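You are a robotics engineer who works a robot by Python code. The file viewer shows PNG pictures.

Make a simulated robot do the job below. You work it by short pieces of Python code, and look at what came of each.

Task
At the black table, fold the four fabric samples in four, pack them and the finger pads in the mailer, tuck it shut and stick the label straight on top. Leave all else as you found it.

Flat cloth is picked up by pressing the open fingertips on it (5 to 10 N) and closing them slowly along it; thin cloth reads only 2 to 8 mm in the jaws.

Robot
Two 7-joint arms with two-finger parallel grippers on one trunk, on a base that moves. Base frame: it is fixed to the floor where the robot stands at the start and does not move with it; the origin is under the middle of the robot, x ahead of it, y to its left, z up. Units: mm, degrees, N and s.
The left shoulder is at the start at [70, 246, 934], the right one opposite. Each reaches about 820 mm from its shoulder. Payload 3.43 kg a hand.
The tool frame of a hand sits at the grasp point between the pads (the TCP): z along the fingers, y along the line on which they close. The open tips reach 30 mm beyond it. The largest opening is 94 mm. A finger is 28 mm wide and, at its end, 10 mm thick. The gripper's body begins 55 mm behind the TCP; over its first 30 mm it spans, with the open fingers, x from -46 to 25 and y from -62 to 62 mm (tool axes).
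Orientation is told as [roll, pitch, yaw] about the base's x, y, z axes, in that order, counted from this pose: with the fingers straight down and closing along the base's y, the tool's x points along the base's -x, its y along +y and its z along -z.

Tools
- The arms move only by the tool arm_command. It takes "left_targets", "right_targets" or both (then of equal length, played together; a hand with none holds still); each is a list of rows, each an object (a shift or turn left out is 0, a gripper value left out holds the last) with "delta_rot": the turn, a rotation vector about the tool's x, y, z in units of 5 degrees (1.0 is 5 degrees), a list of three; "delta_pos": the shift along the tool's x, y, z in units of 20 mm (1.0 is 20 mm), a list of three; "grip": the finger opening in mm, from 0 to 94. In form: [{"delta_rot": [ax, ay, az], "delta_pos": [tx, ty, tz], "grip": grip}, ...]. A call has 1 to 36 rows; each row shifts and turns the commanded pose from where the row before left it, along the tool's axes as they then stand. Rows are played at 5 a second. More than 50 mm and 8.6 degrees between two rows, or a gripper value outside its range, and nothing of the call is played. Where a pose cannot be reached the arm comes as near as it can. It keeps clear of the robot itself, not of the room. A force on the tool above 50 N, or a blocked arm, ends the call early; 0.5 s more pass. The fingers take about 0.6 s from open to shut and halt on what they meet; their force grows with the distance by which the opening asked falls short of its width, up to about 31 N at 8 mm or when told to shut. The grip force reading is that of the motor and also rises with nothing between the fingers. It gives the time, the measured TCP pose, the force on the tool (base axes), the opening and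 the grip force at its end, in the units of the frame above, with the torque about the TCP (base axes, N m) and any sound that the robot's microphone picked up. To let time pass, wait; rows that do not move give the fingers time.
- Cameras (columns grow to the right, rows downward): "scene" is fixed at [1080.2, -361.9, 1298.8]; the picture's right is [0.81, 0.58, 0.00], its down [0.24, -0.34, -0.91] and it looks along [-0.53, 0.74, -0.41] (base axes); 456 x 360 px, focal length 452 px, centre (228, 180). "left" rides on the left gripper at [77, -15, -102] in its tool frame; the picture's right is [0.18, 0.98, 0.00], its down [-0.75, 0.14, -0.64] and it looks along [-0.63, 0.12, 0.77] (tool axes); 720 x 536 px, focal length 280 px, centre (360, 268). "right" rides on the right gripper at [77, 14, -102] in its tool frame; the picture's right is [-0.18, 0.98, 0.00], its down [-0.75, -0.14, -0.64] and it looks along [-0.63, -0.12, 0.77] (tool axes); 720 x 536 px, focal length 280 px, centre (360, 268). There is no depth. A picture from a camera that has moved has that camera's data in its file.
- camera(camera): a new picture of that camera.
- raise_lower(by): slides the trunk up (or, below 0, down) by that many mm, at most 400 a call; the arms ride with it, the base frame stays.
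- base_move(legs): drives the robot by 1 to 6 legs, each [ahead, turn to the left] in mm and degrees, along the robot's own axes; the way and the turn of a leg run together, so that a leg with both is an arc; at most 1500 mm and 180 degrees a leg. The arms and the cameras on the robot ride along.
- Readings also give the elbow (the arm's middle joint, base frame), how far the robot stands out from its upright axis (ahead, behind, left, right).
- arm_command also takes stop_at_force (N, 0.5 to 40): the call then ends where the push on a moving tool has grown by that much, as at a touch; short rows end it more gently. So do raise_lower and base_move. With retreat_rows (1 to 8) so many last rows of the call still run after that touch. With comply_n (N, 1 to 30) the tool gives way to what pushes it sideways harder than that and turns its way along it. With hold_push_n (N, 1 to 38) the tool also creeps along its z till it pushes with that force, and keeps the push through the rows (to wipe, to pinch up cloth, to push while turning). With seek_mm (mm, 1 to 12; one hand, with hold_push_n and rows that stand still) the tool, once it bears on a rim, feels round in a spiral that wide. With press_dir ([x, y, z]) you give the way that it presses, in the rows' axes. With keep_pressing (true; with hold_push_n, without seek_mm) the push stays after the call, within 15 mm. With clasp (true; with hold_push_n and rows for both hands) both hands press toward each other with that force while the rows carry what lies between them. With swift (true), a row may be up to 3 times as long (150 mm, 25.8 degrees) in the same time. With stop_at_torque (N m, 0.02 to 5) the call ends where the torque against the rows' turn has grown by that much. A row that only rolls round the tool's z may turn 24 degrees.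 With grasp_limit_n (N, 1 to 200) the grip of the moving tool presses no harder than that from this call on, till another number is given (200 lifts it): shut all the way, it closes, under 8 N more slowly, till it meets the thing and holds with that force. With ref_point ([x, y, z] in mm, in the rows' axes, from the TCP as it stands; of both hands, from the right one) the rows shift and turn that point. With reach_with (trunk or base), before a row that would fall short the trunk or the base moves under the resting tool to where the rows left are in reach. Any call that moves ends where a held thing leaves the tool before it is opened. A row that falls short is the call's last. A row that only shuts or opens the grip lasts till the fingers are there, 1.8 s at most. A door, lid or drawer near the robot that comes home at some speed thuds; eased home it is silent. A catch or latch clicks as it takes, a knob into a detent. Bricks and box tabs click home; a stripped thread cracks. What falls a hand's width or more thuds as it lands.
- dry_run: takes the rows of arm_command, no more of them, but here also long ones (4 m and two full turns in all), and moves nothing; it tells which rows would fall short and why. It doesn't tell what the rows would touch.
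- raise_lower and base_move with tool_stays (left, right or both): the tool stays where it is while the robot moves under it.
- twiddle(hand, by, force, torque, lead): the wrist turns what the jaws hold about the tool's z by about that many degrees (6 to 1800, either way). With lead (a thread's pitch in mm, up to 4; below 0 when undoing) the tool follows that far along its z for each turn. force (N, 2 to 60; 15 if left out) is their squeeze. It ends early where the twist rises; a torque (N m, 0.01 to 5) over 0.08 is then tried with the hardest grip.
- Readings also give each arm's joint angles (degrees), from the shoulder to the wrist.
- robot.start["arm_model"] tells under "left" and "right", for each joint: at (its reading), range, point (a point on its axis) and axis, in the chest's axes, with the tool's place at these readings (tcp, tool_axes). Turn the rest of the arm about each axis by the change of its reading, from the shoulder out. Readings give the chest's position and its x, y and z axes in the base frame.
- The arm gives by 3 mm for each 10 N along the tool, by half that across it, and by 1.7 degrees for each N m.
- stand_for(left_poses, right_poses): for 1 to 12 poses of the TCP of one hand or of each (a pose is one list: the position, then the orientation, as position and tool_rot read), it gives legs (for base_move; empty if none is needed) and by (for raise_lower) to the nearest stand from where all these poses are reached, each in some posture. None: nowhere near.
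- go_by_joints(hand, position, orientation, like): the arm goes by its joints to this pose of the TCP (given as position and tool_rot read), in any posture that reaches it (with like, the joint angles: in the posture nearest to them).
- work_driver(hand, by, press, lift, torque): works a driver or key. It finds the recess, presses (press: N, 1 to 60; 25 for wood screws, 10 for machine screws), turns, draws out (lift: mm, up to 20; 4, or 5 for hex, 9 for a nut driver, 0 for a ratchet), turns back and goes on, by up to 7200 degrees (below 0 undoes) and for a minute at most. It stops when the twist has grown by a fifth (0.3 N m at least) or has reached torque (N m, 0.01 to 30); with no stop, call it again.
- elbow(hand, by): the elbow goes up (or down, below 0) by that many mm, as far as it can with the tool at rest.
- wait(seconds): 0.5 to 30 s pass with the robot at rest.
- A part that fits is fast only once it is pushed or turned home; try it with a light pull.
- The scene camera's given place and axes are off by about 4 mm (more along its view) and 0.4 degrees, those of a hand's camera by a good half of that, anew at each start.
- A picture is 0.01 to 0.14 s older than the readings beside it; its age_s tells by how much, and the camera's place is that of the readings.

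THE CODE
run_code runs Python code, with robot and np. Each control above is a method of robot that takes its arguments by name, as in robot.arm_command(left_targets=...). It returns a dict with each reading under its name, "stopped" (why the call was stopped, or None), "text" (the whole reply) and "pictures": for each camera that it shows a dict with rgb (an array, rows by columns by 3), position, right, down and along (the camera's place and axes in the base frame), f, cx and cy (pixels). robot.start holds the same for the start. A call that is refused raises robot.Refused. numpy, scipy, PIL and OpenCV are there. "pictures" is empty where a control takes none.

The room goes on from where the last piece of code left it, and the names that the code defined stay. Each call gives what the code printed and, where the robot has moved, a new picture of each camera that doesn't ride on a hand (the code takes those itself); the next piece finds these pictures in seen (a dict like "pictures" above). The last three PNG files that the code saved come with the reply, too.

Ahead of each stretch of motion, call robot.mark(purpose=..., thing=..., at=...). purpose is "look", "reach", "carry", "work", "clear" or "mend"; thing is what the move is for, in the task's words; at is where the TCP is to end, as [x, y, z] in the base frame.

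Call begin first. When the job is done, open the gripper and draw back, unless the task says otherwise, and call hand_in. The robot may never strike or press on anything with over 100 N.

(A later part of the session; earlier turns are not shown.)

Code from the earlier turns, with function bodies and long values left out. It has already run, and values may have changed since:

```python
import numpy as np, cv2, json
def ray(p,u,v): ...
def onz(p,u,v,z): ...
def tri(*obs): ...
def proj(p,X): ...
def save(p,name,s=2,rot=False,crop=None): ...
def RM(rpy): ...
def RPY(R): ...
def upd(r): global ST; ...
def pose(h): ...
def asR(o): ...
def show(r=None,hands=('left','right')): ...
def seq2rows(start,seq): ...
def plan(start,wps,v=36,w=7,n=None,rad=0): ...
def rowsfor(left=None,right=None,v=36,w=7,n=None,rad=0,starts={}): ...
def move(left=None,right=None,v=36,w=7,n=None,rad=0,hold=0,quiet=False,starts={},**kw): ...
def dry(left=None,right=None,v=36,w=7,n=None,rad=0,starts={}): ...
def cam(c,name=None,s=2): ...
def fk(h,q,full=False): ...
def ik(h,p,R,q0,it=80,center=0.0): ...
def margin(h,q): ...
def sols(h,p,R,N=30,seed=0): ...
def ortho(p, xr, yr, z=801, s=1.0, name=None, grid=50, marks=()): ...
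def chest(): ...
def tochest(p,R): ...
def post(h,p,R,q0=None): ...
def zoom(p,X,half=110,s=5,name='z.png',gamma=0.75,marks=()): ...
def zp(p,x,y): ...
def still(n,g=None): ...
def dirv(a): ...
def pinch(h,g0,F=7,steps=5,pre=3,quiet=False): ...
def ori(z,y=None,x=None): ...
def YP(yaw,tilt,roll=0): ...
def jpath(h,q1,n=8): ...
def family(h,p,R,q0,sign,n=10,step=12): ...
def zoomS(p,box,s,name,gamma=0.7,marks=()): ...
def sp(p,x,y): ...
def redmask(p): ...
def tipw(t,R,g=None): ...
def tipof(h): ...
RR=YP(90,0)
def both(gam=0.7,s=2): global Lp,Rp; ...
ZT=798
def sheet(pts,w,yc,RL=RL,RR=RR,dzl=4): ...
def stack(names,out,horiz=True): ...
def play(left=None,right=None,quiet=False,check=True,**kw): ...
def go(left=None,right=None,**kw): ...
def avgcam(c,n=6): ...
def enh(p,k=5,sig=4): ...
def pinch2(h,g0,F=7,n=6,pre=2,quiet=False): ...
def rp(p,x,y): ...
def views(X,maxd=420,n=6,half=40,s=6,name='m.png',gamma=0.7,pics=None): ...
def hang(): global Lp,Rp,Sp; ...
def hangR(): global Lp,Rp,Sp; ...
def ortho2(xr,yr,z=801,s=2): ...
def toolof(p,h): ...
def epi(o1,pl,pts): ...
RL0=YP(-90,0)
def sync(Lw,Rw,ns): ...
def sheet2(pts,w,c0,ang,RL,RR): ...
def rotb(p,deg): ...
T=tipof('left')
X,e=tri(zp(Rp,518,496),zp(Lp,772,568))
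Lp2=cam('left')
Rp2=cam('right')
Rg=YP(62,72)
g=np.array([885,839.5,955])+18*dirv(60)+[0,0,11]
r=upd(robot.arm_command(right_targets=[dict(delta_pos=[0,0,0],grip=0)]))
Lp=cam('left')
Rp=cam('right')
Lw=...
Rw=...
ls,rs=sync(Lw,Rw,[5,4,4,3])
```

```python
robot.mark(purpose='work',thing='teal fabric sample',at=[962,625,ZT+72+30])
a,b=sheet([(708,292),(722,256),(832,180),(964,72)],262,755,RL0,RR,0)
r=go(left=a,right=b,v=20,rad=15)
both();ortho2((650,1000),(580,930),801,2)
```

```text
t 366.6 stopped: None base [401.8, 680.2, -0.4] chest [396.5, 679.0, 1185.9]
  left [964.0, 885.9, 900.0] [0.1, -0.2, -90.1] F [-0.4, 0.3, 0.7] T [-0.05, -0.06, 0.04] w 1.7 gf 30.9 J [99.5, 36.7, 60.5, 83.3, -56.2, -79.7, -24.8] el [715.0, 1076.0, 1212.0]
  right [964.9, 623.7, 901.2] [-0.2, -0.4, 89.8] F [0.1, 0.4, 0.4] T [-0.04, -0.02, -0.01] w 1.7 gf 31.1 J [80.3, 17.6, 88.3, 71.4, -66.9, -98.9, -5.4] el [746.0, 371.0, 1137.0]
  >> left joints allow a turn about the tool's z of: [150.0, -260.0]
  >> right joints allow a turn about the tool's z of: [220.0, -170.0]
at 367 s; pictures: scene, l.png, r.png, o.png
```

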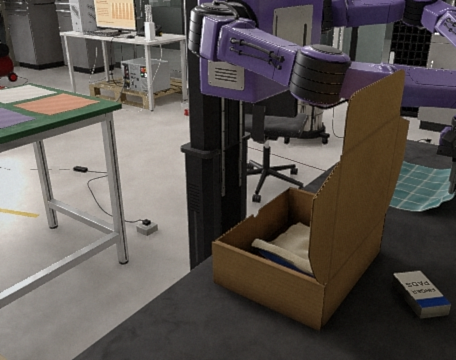

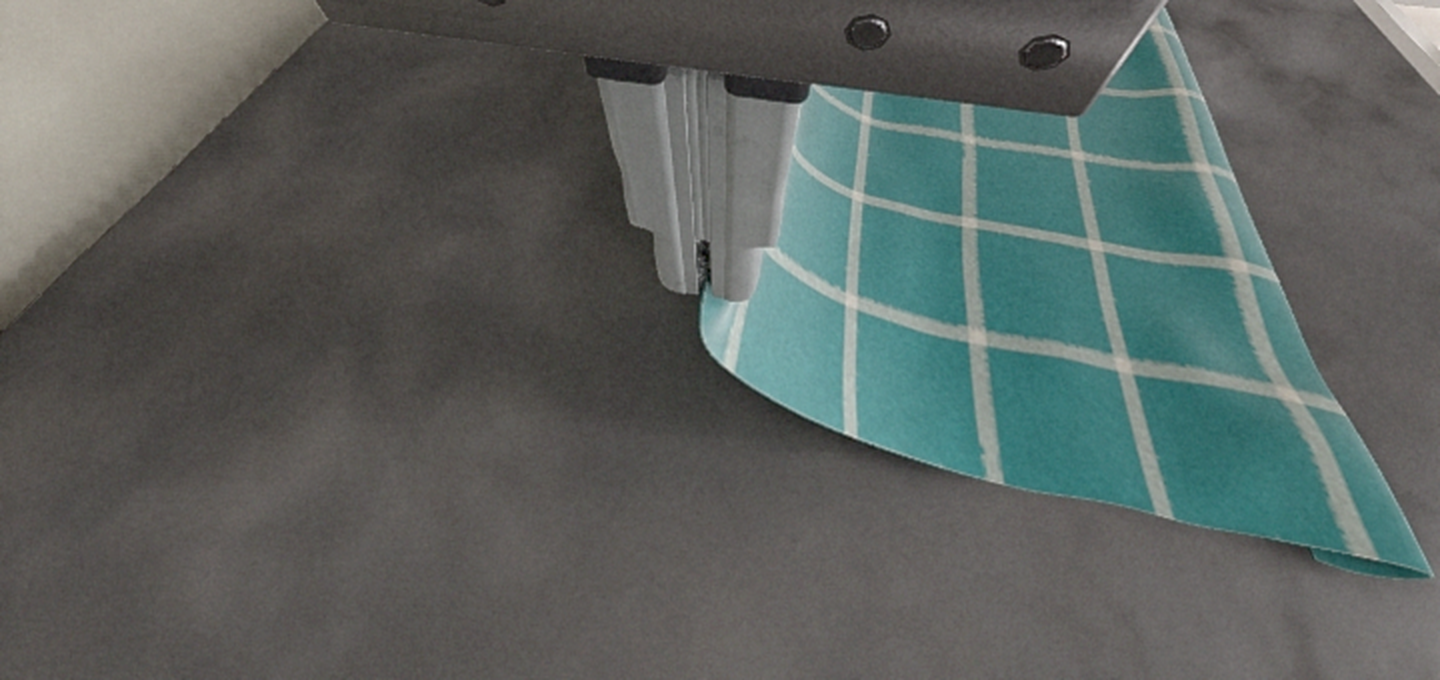

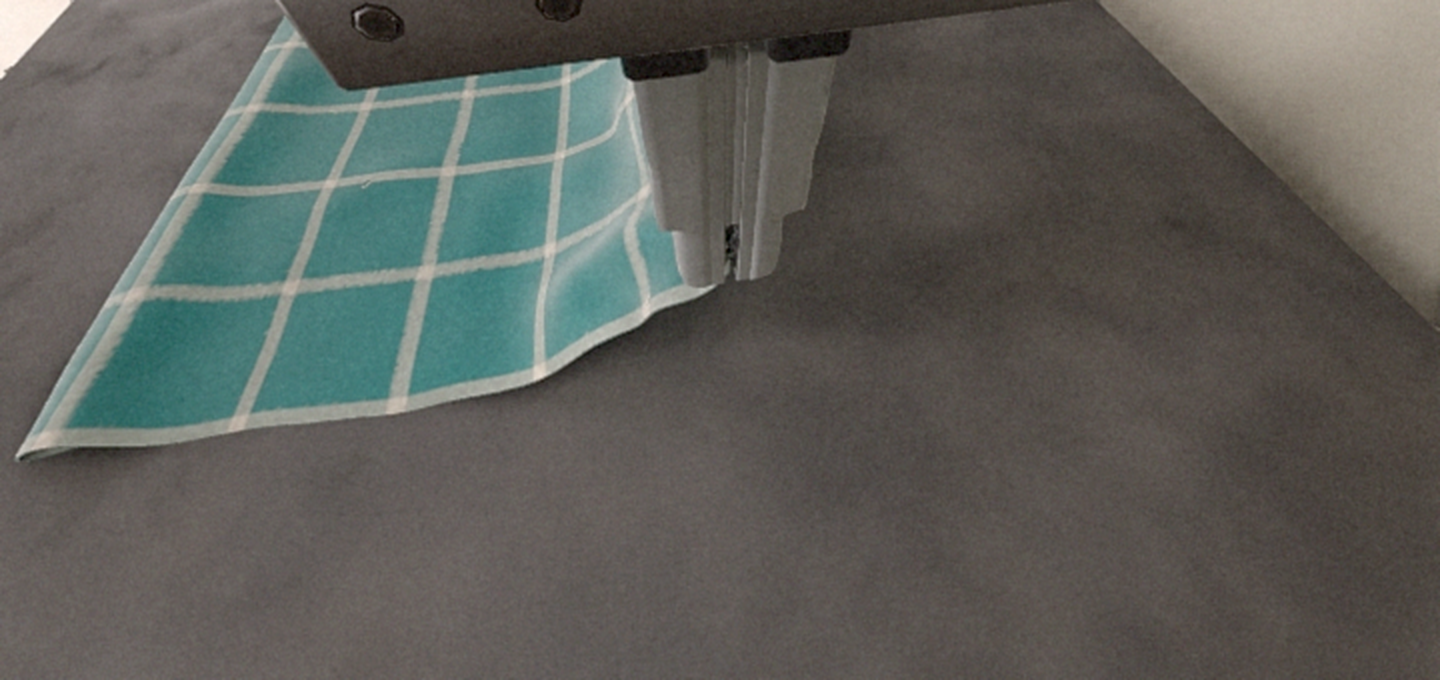

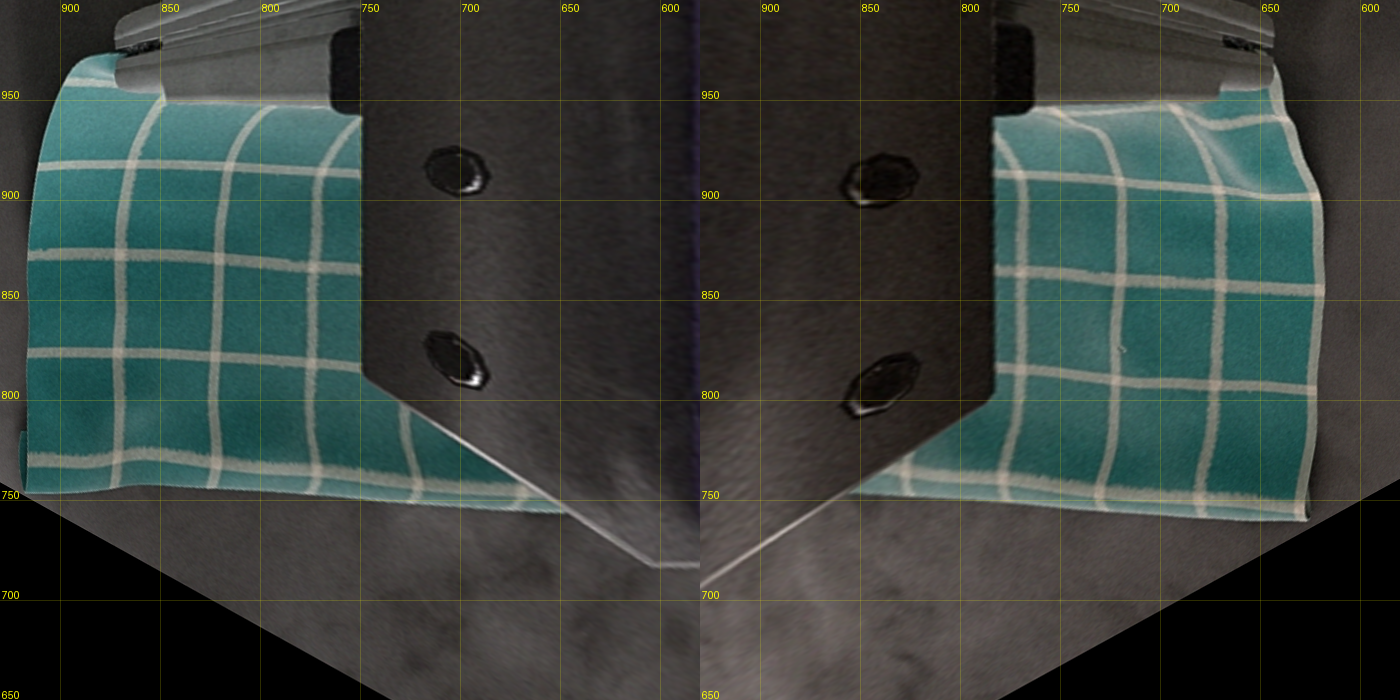

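```python
robot.mark(purpose='mend',thing='teal fabric sample',at=[692,624,ZT+310+30])
a,b=sheet([(900,200),(800,310),(692,312)],262,755,RL0,RR,0)
r=go(left=a,right=b,v=26,rad=40)
upd(robot.wait(seconds=0.5))
both()
zoom(Lp,[692,880,850],60,6,'a.png');zoom(Rp,[692,630,850],60,6,'b.png');stack(['a.png','b.png'],'z.png')
```

```text
t 370.7 stopped: None base [401.8, 680.2, -0.4] chest [397.2, 679.1, 1186.2]
  left [693.0, 885.2, 1140.8] [-0.2, 0.2, -90.1] F [-0.6, 0.0, 0.3] T [0.0, -0.09, 0.05] w 1.7 gf 31.4 J [151.2, 68.2, 61.3, 140.4, -16.6, -114.5, 15.6] el [545.0, 1184.0, 1295.0]
  right [692.0, 624.8, 1139.9] [-0.3, 0.3, 90.2] F [-0.1, 0.2, -0.1] T [-0.01, -0.08, -0.01] w 1.7 gf 31.1 J [118.4, 34.7, 93.7, 127.9, -23.4, -111.4, 40.0] el [688.0, 291.0, 1309.0]
  >> left joints allow a turn about the tool's z of: [230.0, -160.0]
  >> right joints allow a turn about the tool's z of: [180.0, -260.0]
at 373 s; pictures: scene, l.png, r.png, z.png
```

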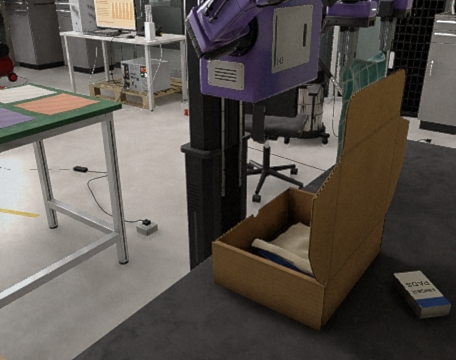

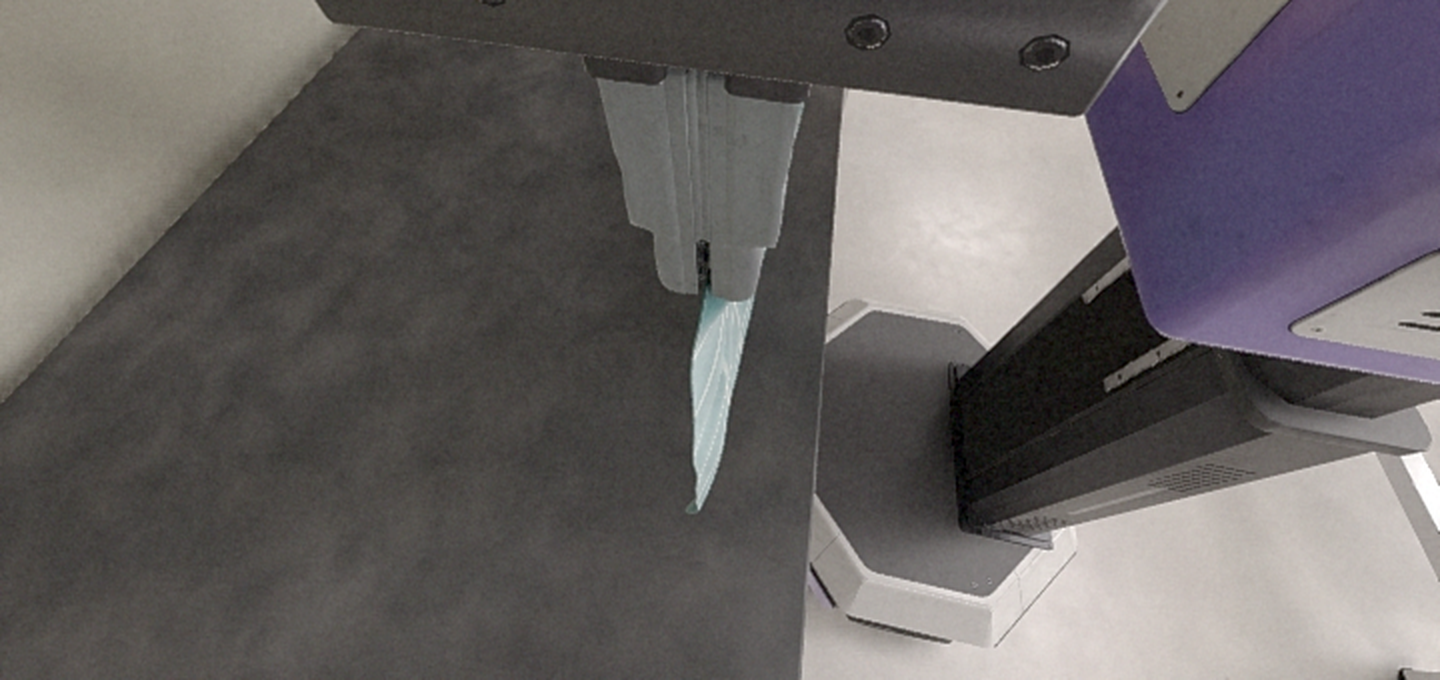

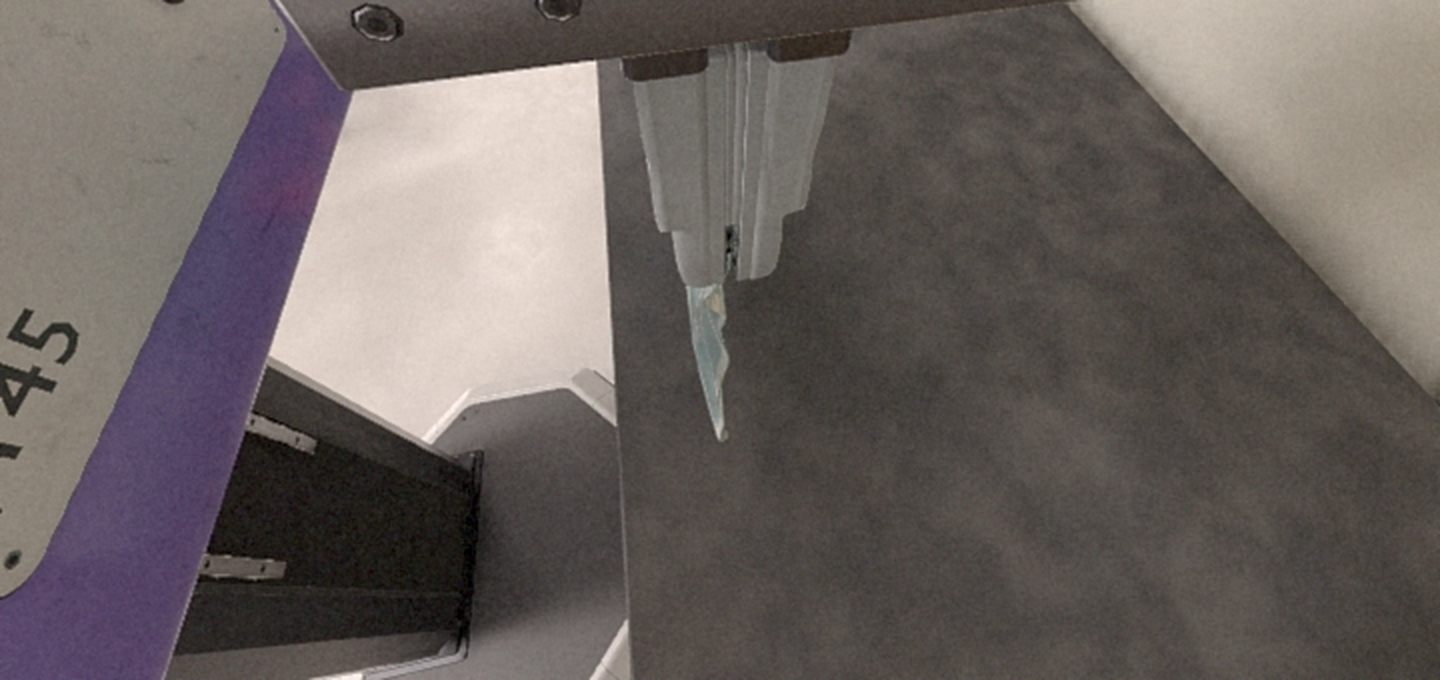

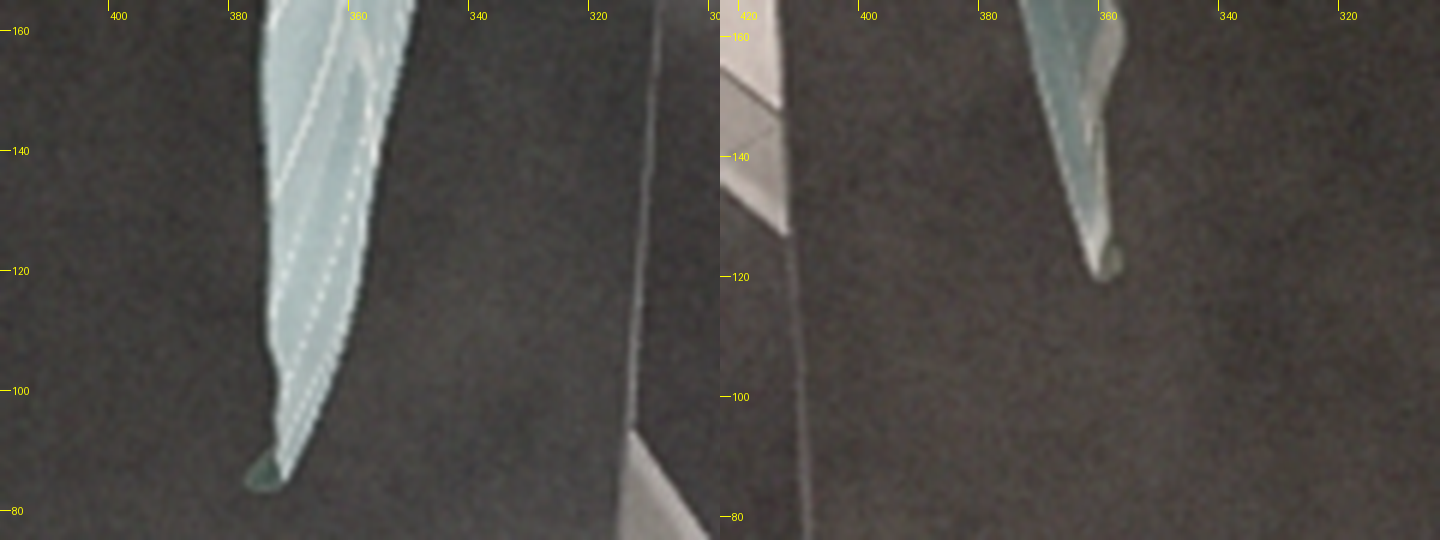

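```python
robot.mark(purpose='work',thing='teal fabric sample',at=[968,624,ZT+72+30])
a,b=sheet([(712,294),(805,266),(880,198),(968,72)],262,755,RL0,RR,0)
r=go(left=a,right=b,v=22,rad=20)
both();ortho2((650,1000),(580,930),801,2)
```

```text
t 377.8 stopped: None base [401.8, 680.2, -0.4] chest [396.6, 679.0, 1185.5]
  left [968.0, 886.0, 900.0] [-0.2, 0.2, -90.1] F [-0.7, 0.4, 0.5] T [-0.05, -0.1, 0.04] w 1.7 gf 31.4 J [98.9, 36.0, 61.2, 81.8, -55.8, -80.8, -24.9] el [717.0, 1073.0, 1210.0]
  right [966.9, 624.0, 898.5] [0.1, 0.0, 90.2] F [0.4, 0.3, 0.0] T [-0.02, 0.01, -0.01] w 1.7 gf 30.8 J [80.2, 16.8, 88.1, 69.9, -66.6, -99.2, -6.3] el [747.0, 376.0, 1136.0]
  >> left joints allow a turn about the tool's z of: [150.0, -260.0]
  >> right joints allow a turn about the tool's z of: [220.0, -170.0]
at 378 s; pictures: scene, l.png, r.png, o.png
```

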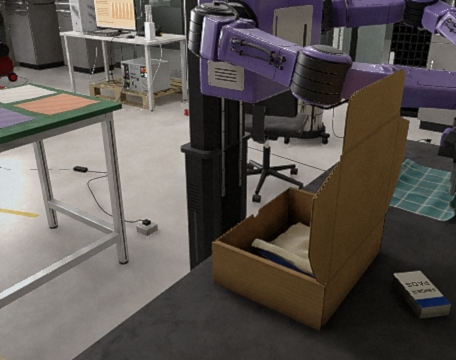

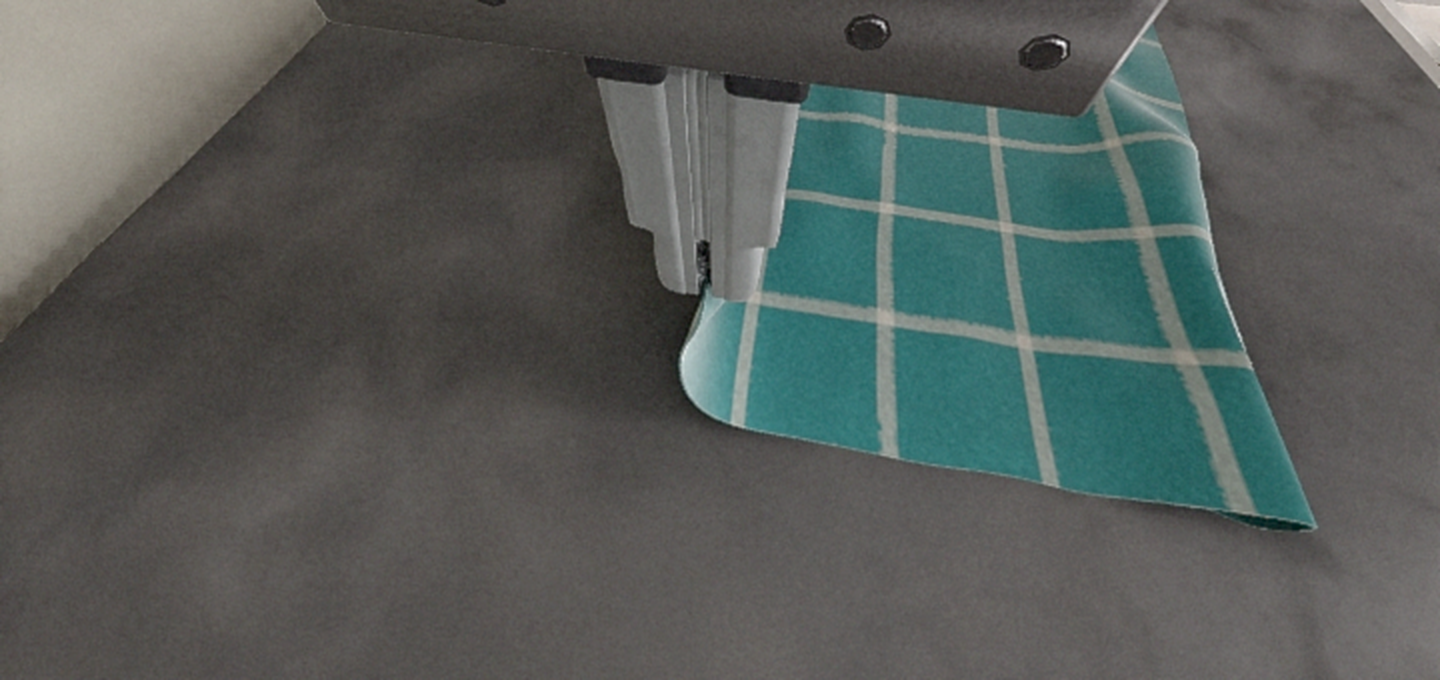

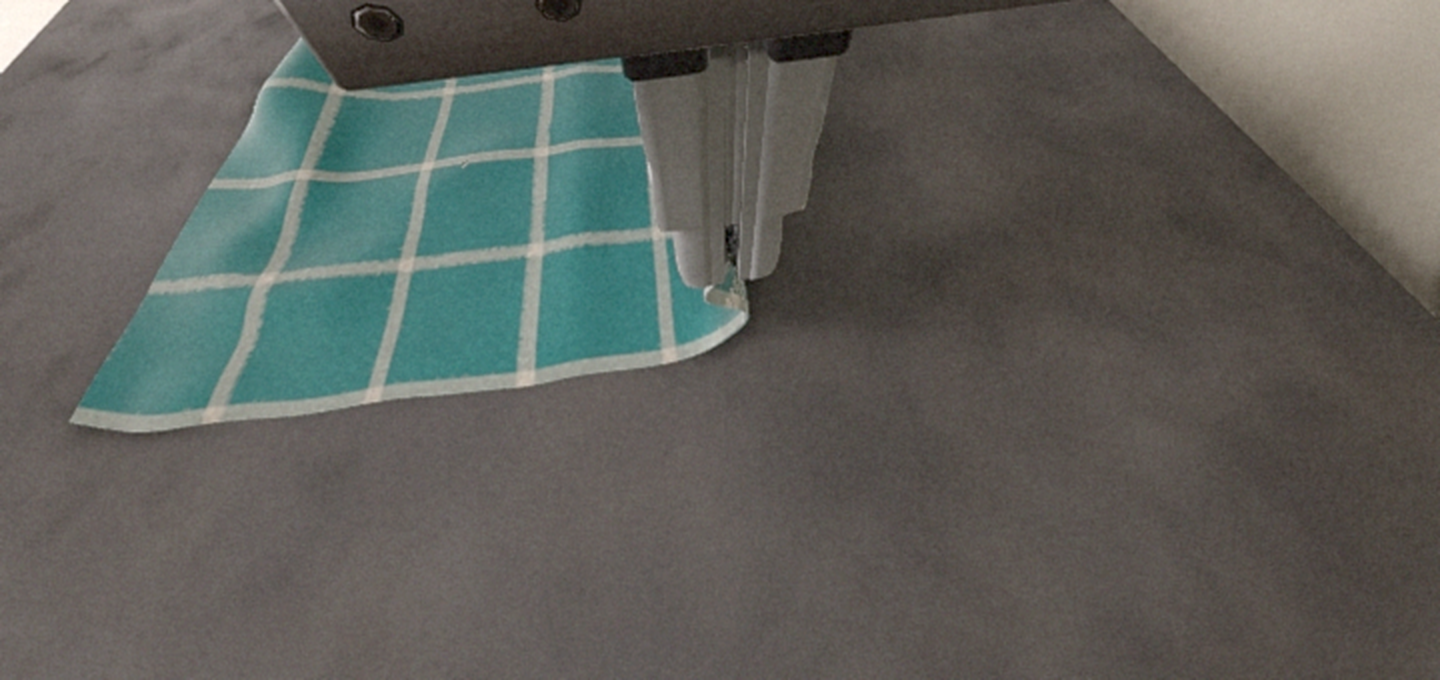

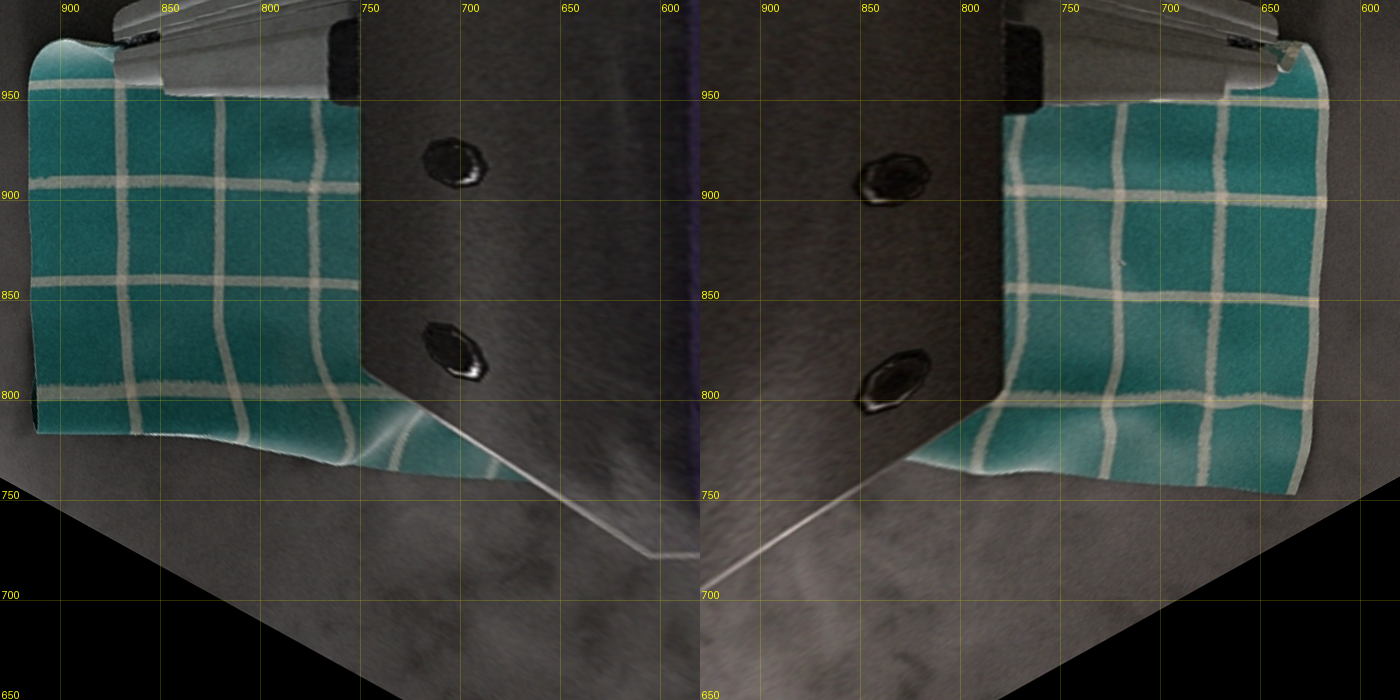

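```python
RL1=YP(-91,0);RR1=YP(89,0)
robot.mark(purpose='work',thing='teal fabric sample',at=[804,635,ZT+58+30])
a,b=sheet2([(165,94),(120,96),(78,80),(50,58)],262,(756,767),-1,RL1,RR1)
r=go(left=a,right=b,v=18,rad=15)
both();ortho2((700,940),(580,960),801,2)
```

```text
t 380.9 stopped: None base [401.8, 680.2, -0.4] chest [396.9, 678.9, 1186.0]
  left [808.3, 896.6, 885.6] [0.2, -0.2, -91.0] F [0.3, 0.0, 0.5] T [0.01, 0.02, 0.04] w 1.7 gf 31.4 J [107.5, 56.4, 51.1, 121.7, -73.4, -75.6, -6.4] el [646.0, 1152.0, 1222.0]
  right [804.0, 635.3, 886.9] [0.1, 0.0, 88.7] F [0.4, -0.2, 0.3] T [0.04, 0.02, -0.01] w 1.7 gf 30.6 J [80.9, 29.4, 81.1, 109.7, -72.8, -96.2, 22.1] el [728.0, 314.0, 1140.0]
  >> left joints allow a turn about the tool's z of: [170.0, -280.0]
  >> right joints allow a turn about the tool's z of: [210.0, -200.0]
at 381 s; pictures: scene, l.png, r.png, o.png
```

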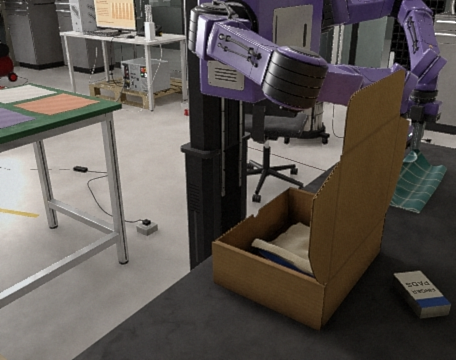

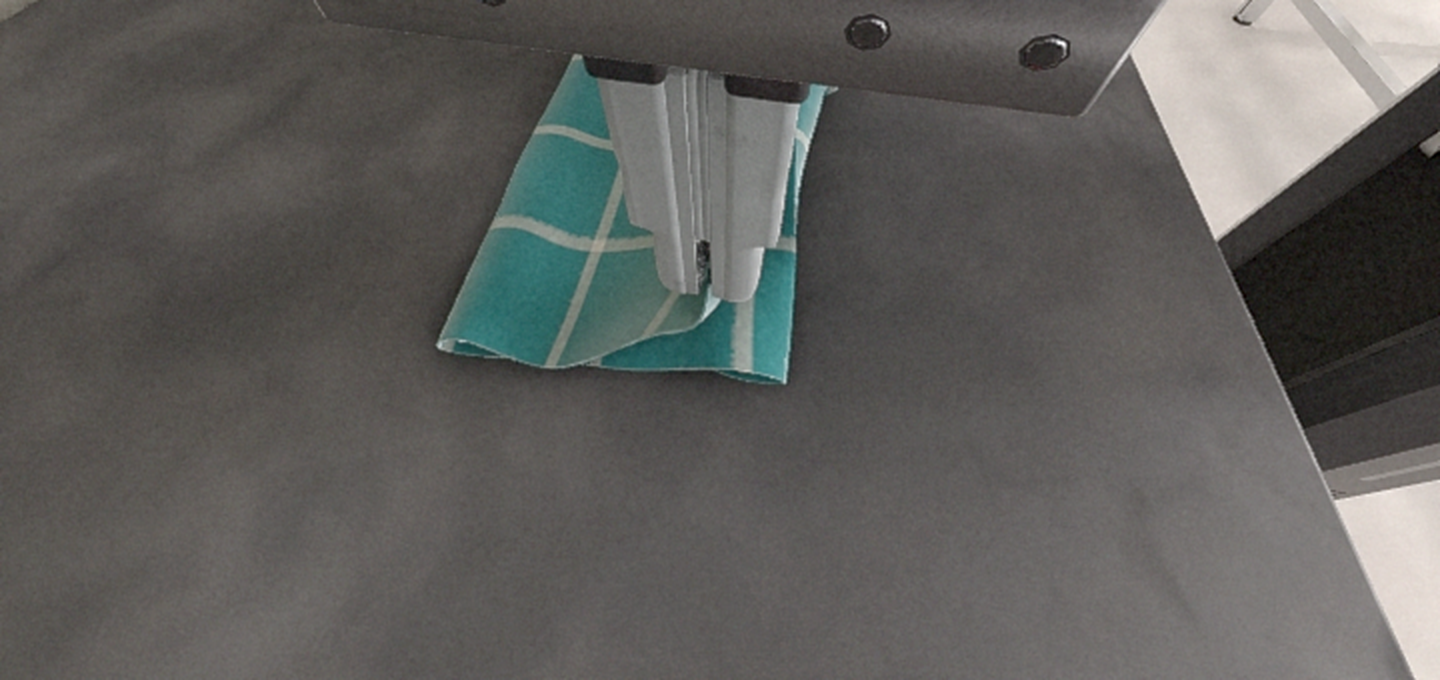

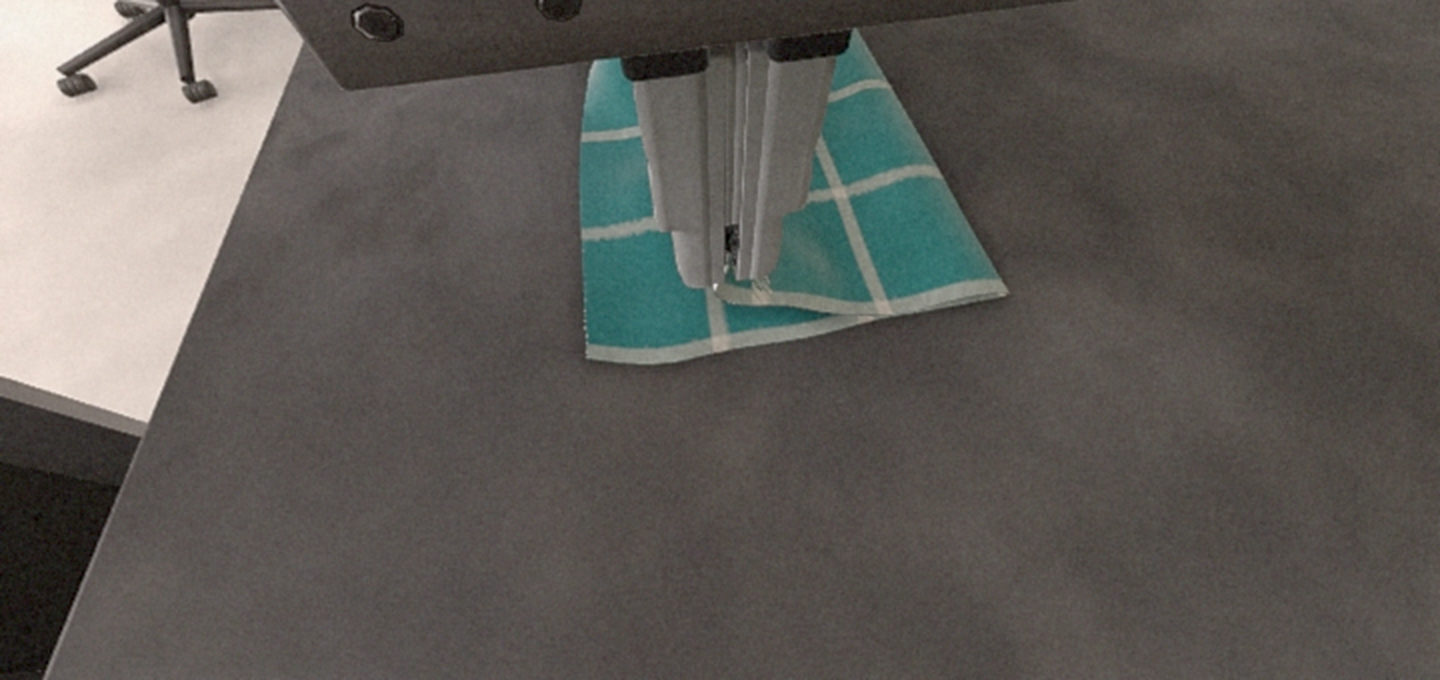

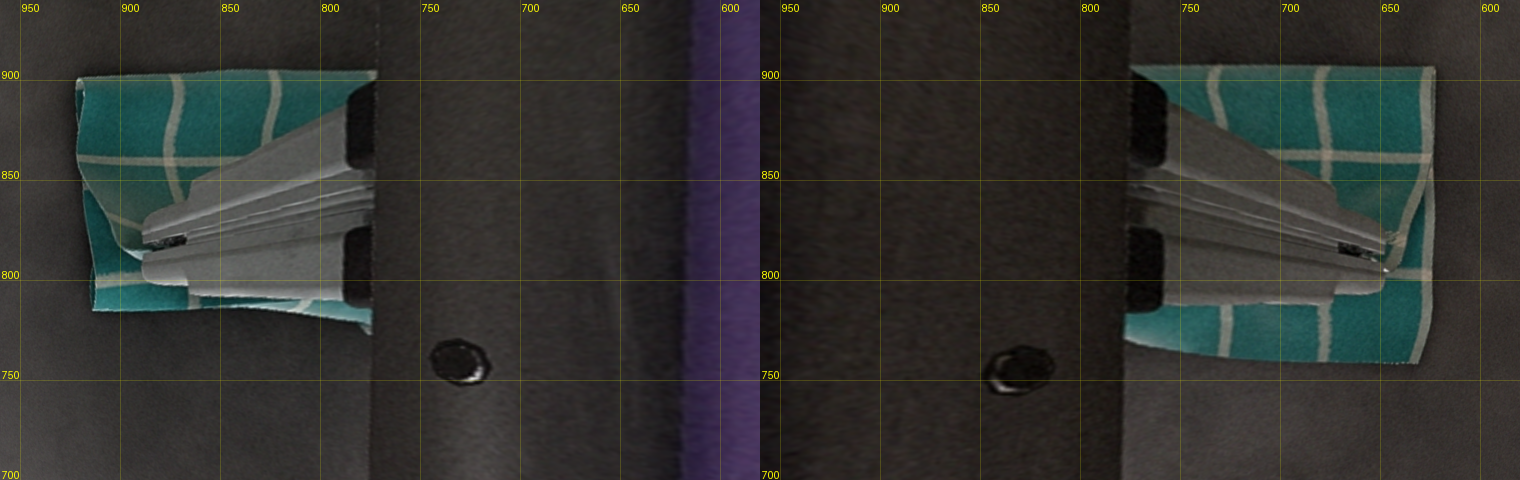

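```python
RL2=YP(-90,0);RR2=YP(90,0)
tl=np.array([777.,900,ZT+13]);tr=np.array([782.5,638.5,ZT+12])
robot.mark(purpose='work',thing='teal fabric sample',at=[782,638,ZT+42])
go(left=[tipw(tl+[9,-1,20],RL2),tipw(tl,RL2)],right=[tipw(tr+[7,-1,20],RR2),tipw(tr,RR2)],v=13,rad=6,quiet=True)
robot.mark(purpose='clear',thing='teal fabric sample',at=[826,630,ZT+110])
rel=[([-1,0,0],8),([-5,0,2],18),([-11,0,8],26),([-15,0,22],26),([-14,0,45],28)]
ls=[tipw(tl+d,RL2,g) for d,g in rel];rs=[tipw(tr+d,RR2,g) for d,g in rel]
ls+=plan(ls[-1][:2],[tipw([815,965,ZT+125],YP(-82,10),40),tipw([890,1025,ZT+185],YP(-80,22),40)],n=9,rad=20)
rs+=plan(rs[-1][:2],[tipw([790,632,ZT+85],YP(55,0),32),tipw([826,630,ZT+80],YP(17,0),32)],n=9,rad=20)
play(left=ls,right=rs)
both();ortho2((700,940),(580,960),803,2)
```

```text
t 386.2 stopped: None base [401.8, 680.2, -0.4] chest [397.3, 679.3, 1186.4]
  left [887.9, 1037.0, 1010.3] [0.1, -21.9, -79.9] F [0.1, -0.5, 1.2] T [0.14, -0.01, 0.02] w 39.8 gf 0.1 J [120.1, 77.2, 56.1, 100.6, -39.7, -87.3, -36.6] el [554.0, 1201.0, 1216.0]
  right [827.1, 630.1, 908.0] [-0.1, 0.2, 17.0] F [0.3, 0.2, 0.1] T [-0.02, 0.01, 0.02] w 31.6 gf 0.1 J [89.6, 28.6, 76.2, 106.7, -67.1, -91.7, 88.6] el [733.0, 318.0, 1177.1]
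  >> left joints allow a turn about the tool's z of: [140.0, -280.0]
  >> right joints allow a turn about the tool's z of: [140.0, -270.0]
at 386 s; pictures: scene, l.png, r.png, o.png
```

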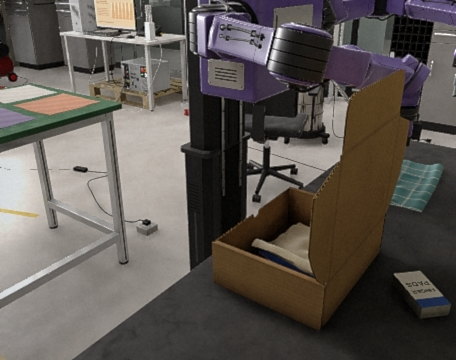

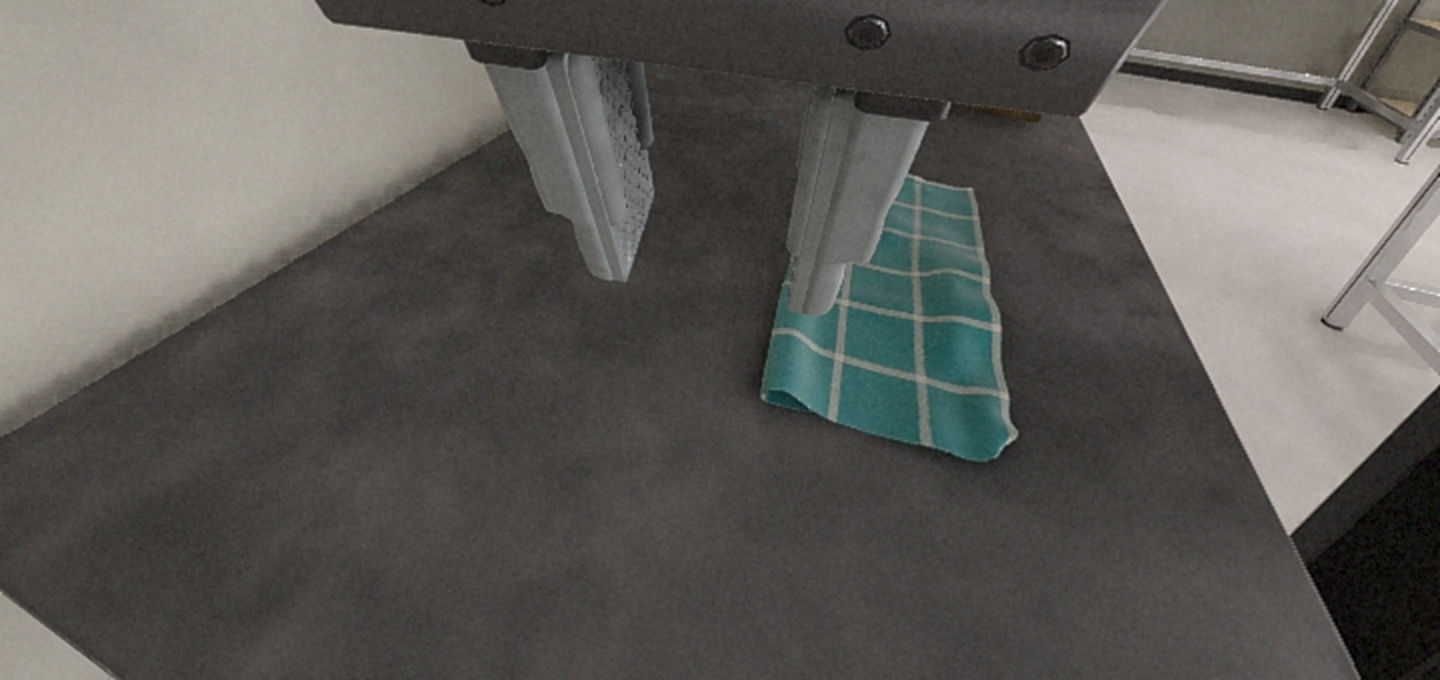

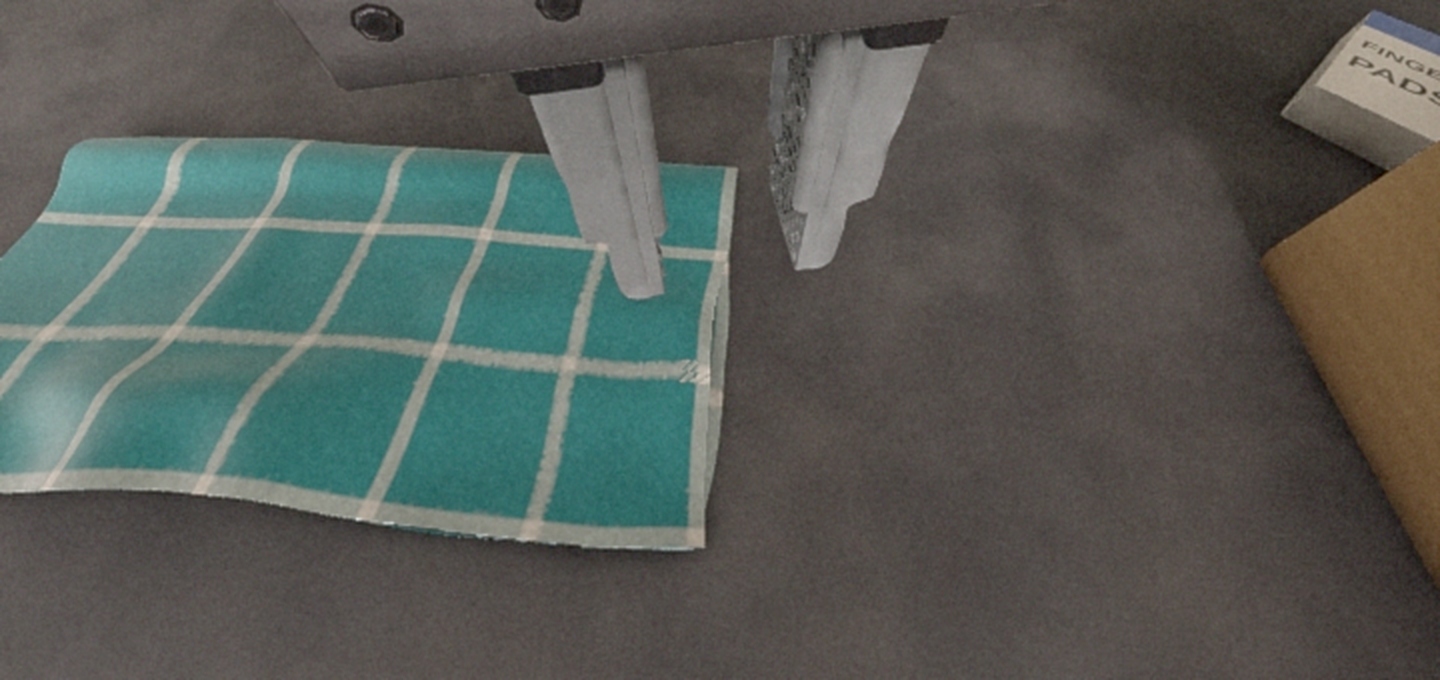

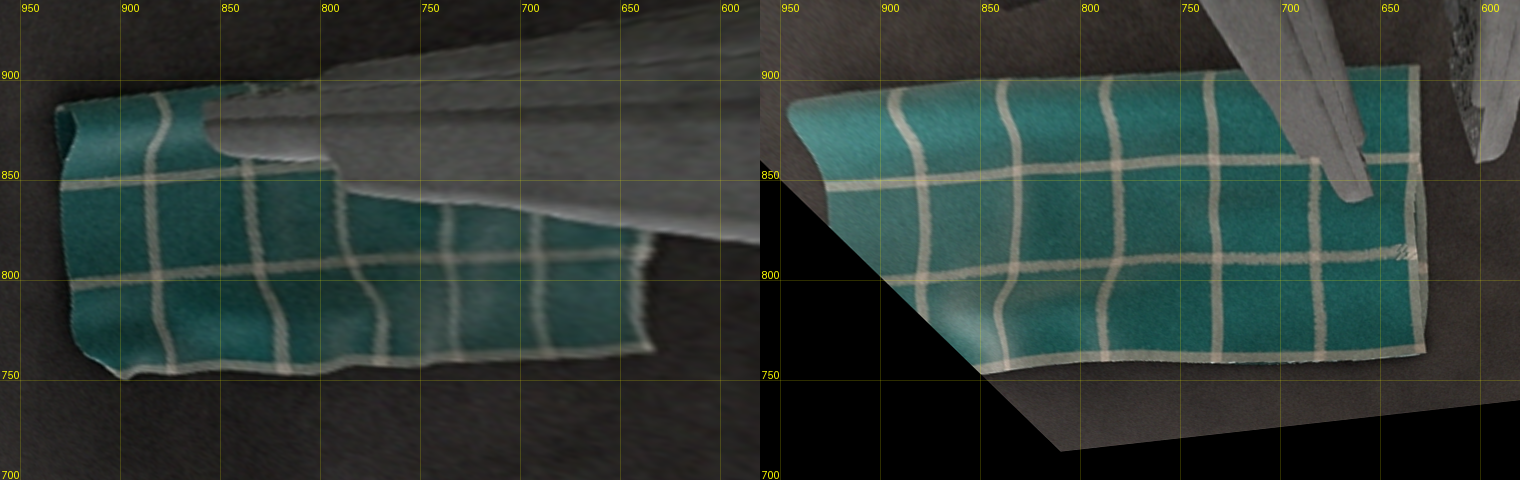

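```python
Rs=YP(1,0,5);c=np.array([834,640,0])
robot.mark(purpose='reach',thing='teal fabric sample',at=[834,637,ZT+37])
go(right=[tipw(c+[0,0,ZT+30],Rs,34),tipw(c+[0,0,ZT+8],Rs,34)],v=18,w=6,rad=10,quiet=True)
Rp=cam('right');zoom(Rp,tipof('right'),90,4,'a.png',0.8)
r=pinch2('right',34,F=7)
Rp=cam('right');zoom(Rp,tipof('right'),90,4,'b.png',0.8);stack(['a.png','b.png'],'r.png')
```

```text
t 391.7 stopped: None base [401.8, 680.2, -0.4] chest [395.9, 679.0, 1186.2]
  right [833.6, 638.3, 835.9] [5.4, -0.3, 1.5] F [-0.4, -1.4, 9.4] T [0.07, 0.01, 0.02] w 4.8 gf 20.2 J [81.6, 27.7, 73.1, 101.1, -78.6, -77.9, 96.3] el [731.0, 322.0, 1138.0]
  >> right joints allow a turn about the tool's z of: [140.0, -270.0]
at 392 s; pictures: scene, r.png
```

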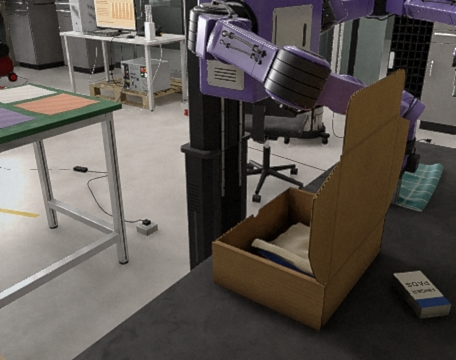

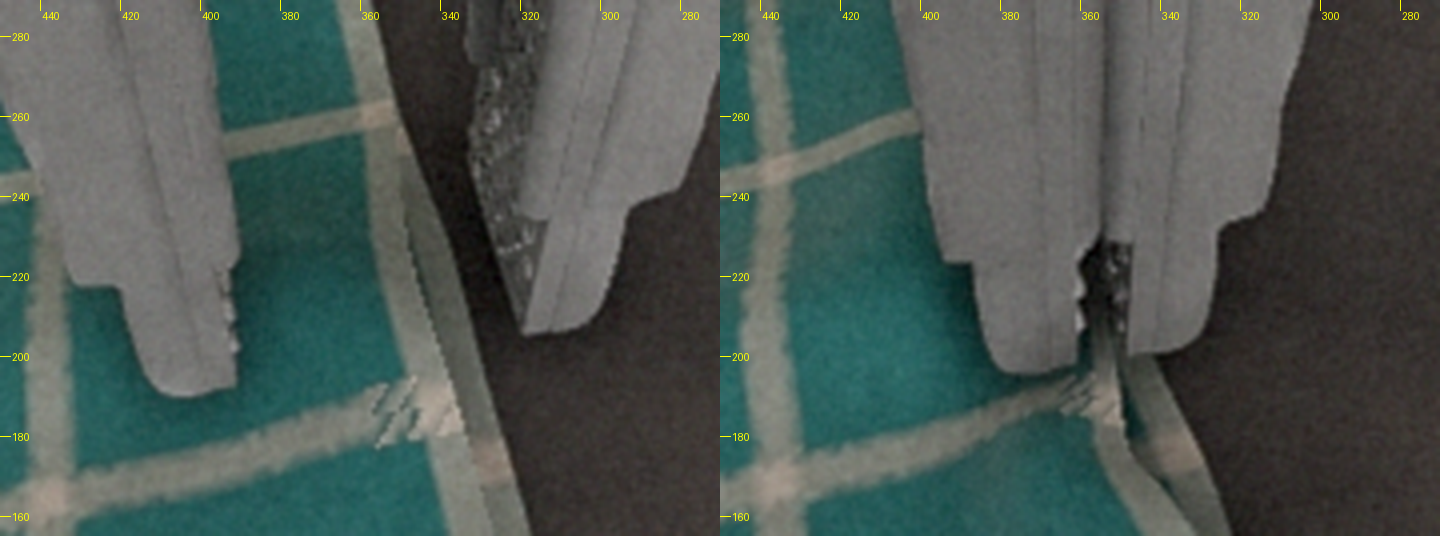

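```python
E=np.array([820.,926,ZT]);a=dirv(93)
robot.mark(purpose='work',thing='teal fabric sample',at=list(E-a*55+[0,0,84]))
r=go(right=[tipw([833.5,645,ZT+22],YP(1.5,0,4),0)]+[tipw(E-a*s+[0,0,h],YP(3,0,ro)) for s,h,ro in((222,84,1),(145,108,1),(82,82,5),(50,54,9))],v=20,rad=15)
both()
```

```text
t 395.3 stopped: None base [401.8, 680.2, -0.4] chest [397.0, 679.4, 1185.8]
  right [824.1, 872.0, 876.6] [8.7, 0.1, 2.8] F [0.2, -0.2, -0.3] T [0.02, -0.02, 0.03] w 1.7 gf 30.8 J [81.9, -13.8, 77.5, 64.8, -67.3, -81.3, 99.2] el [737.0, 528.0, 1141.0]
  >> right joints allow a turn about the tool's z of: [80.0, -270.0]
at 395 s; pictures: scene, l.png, r.png
```

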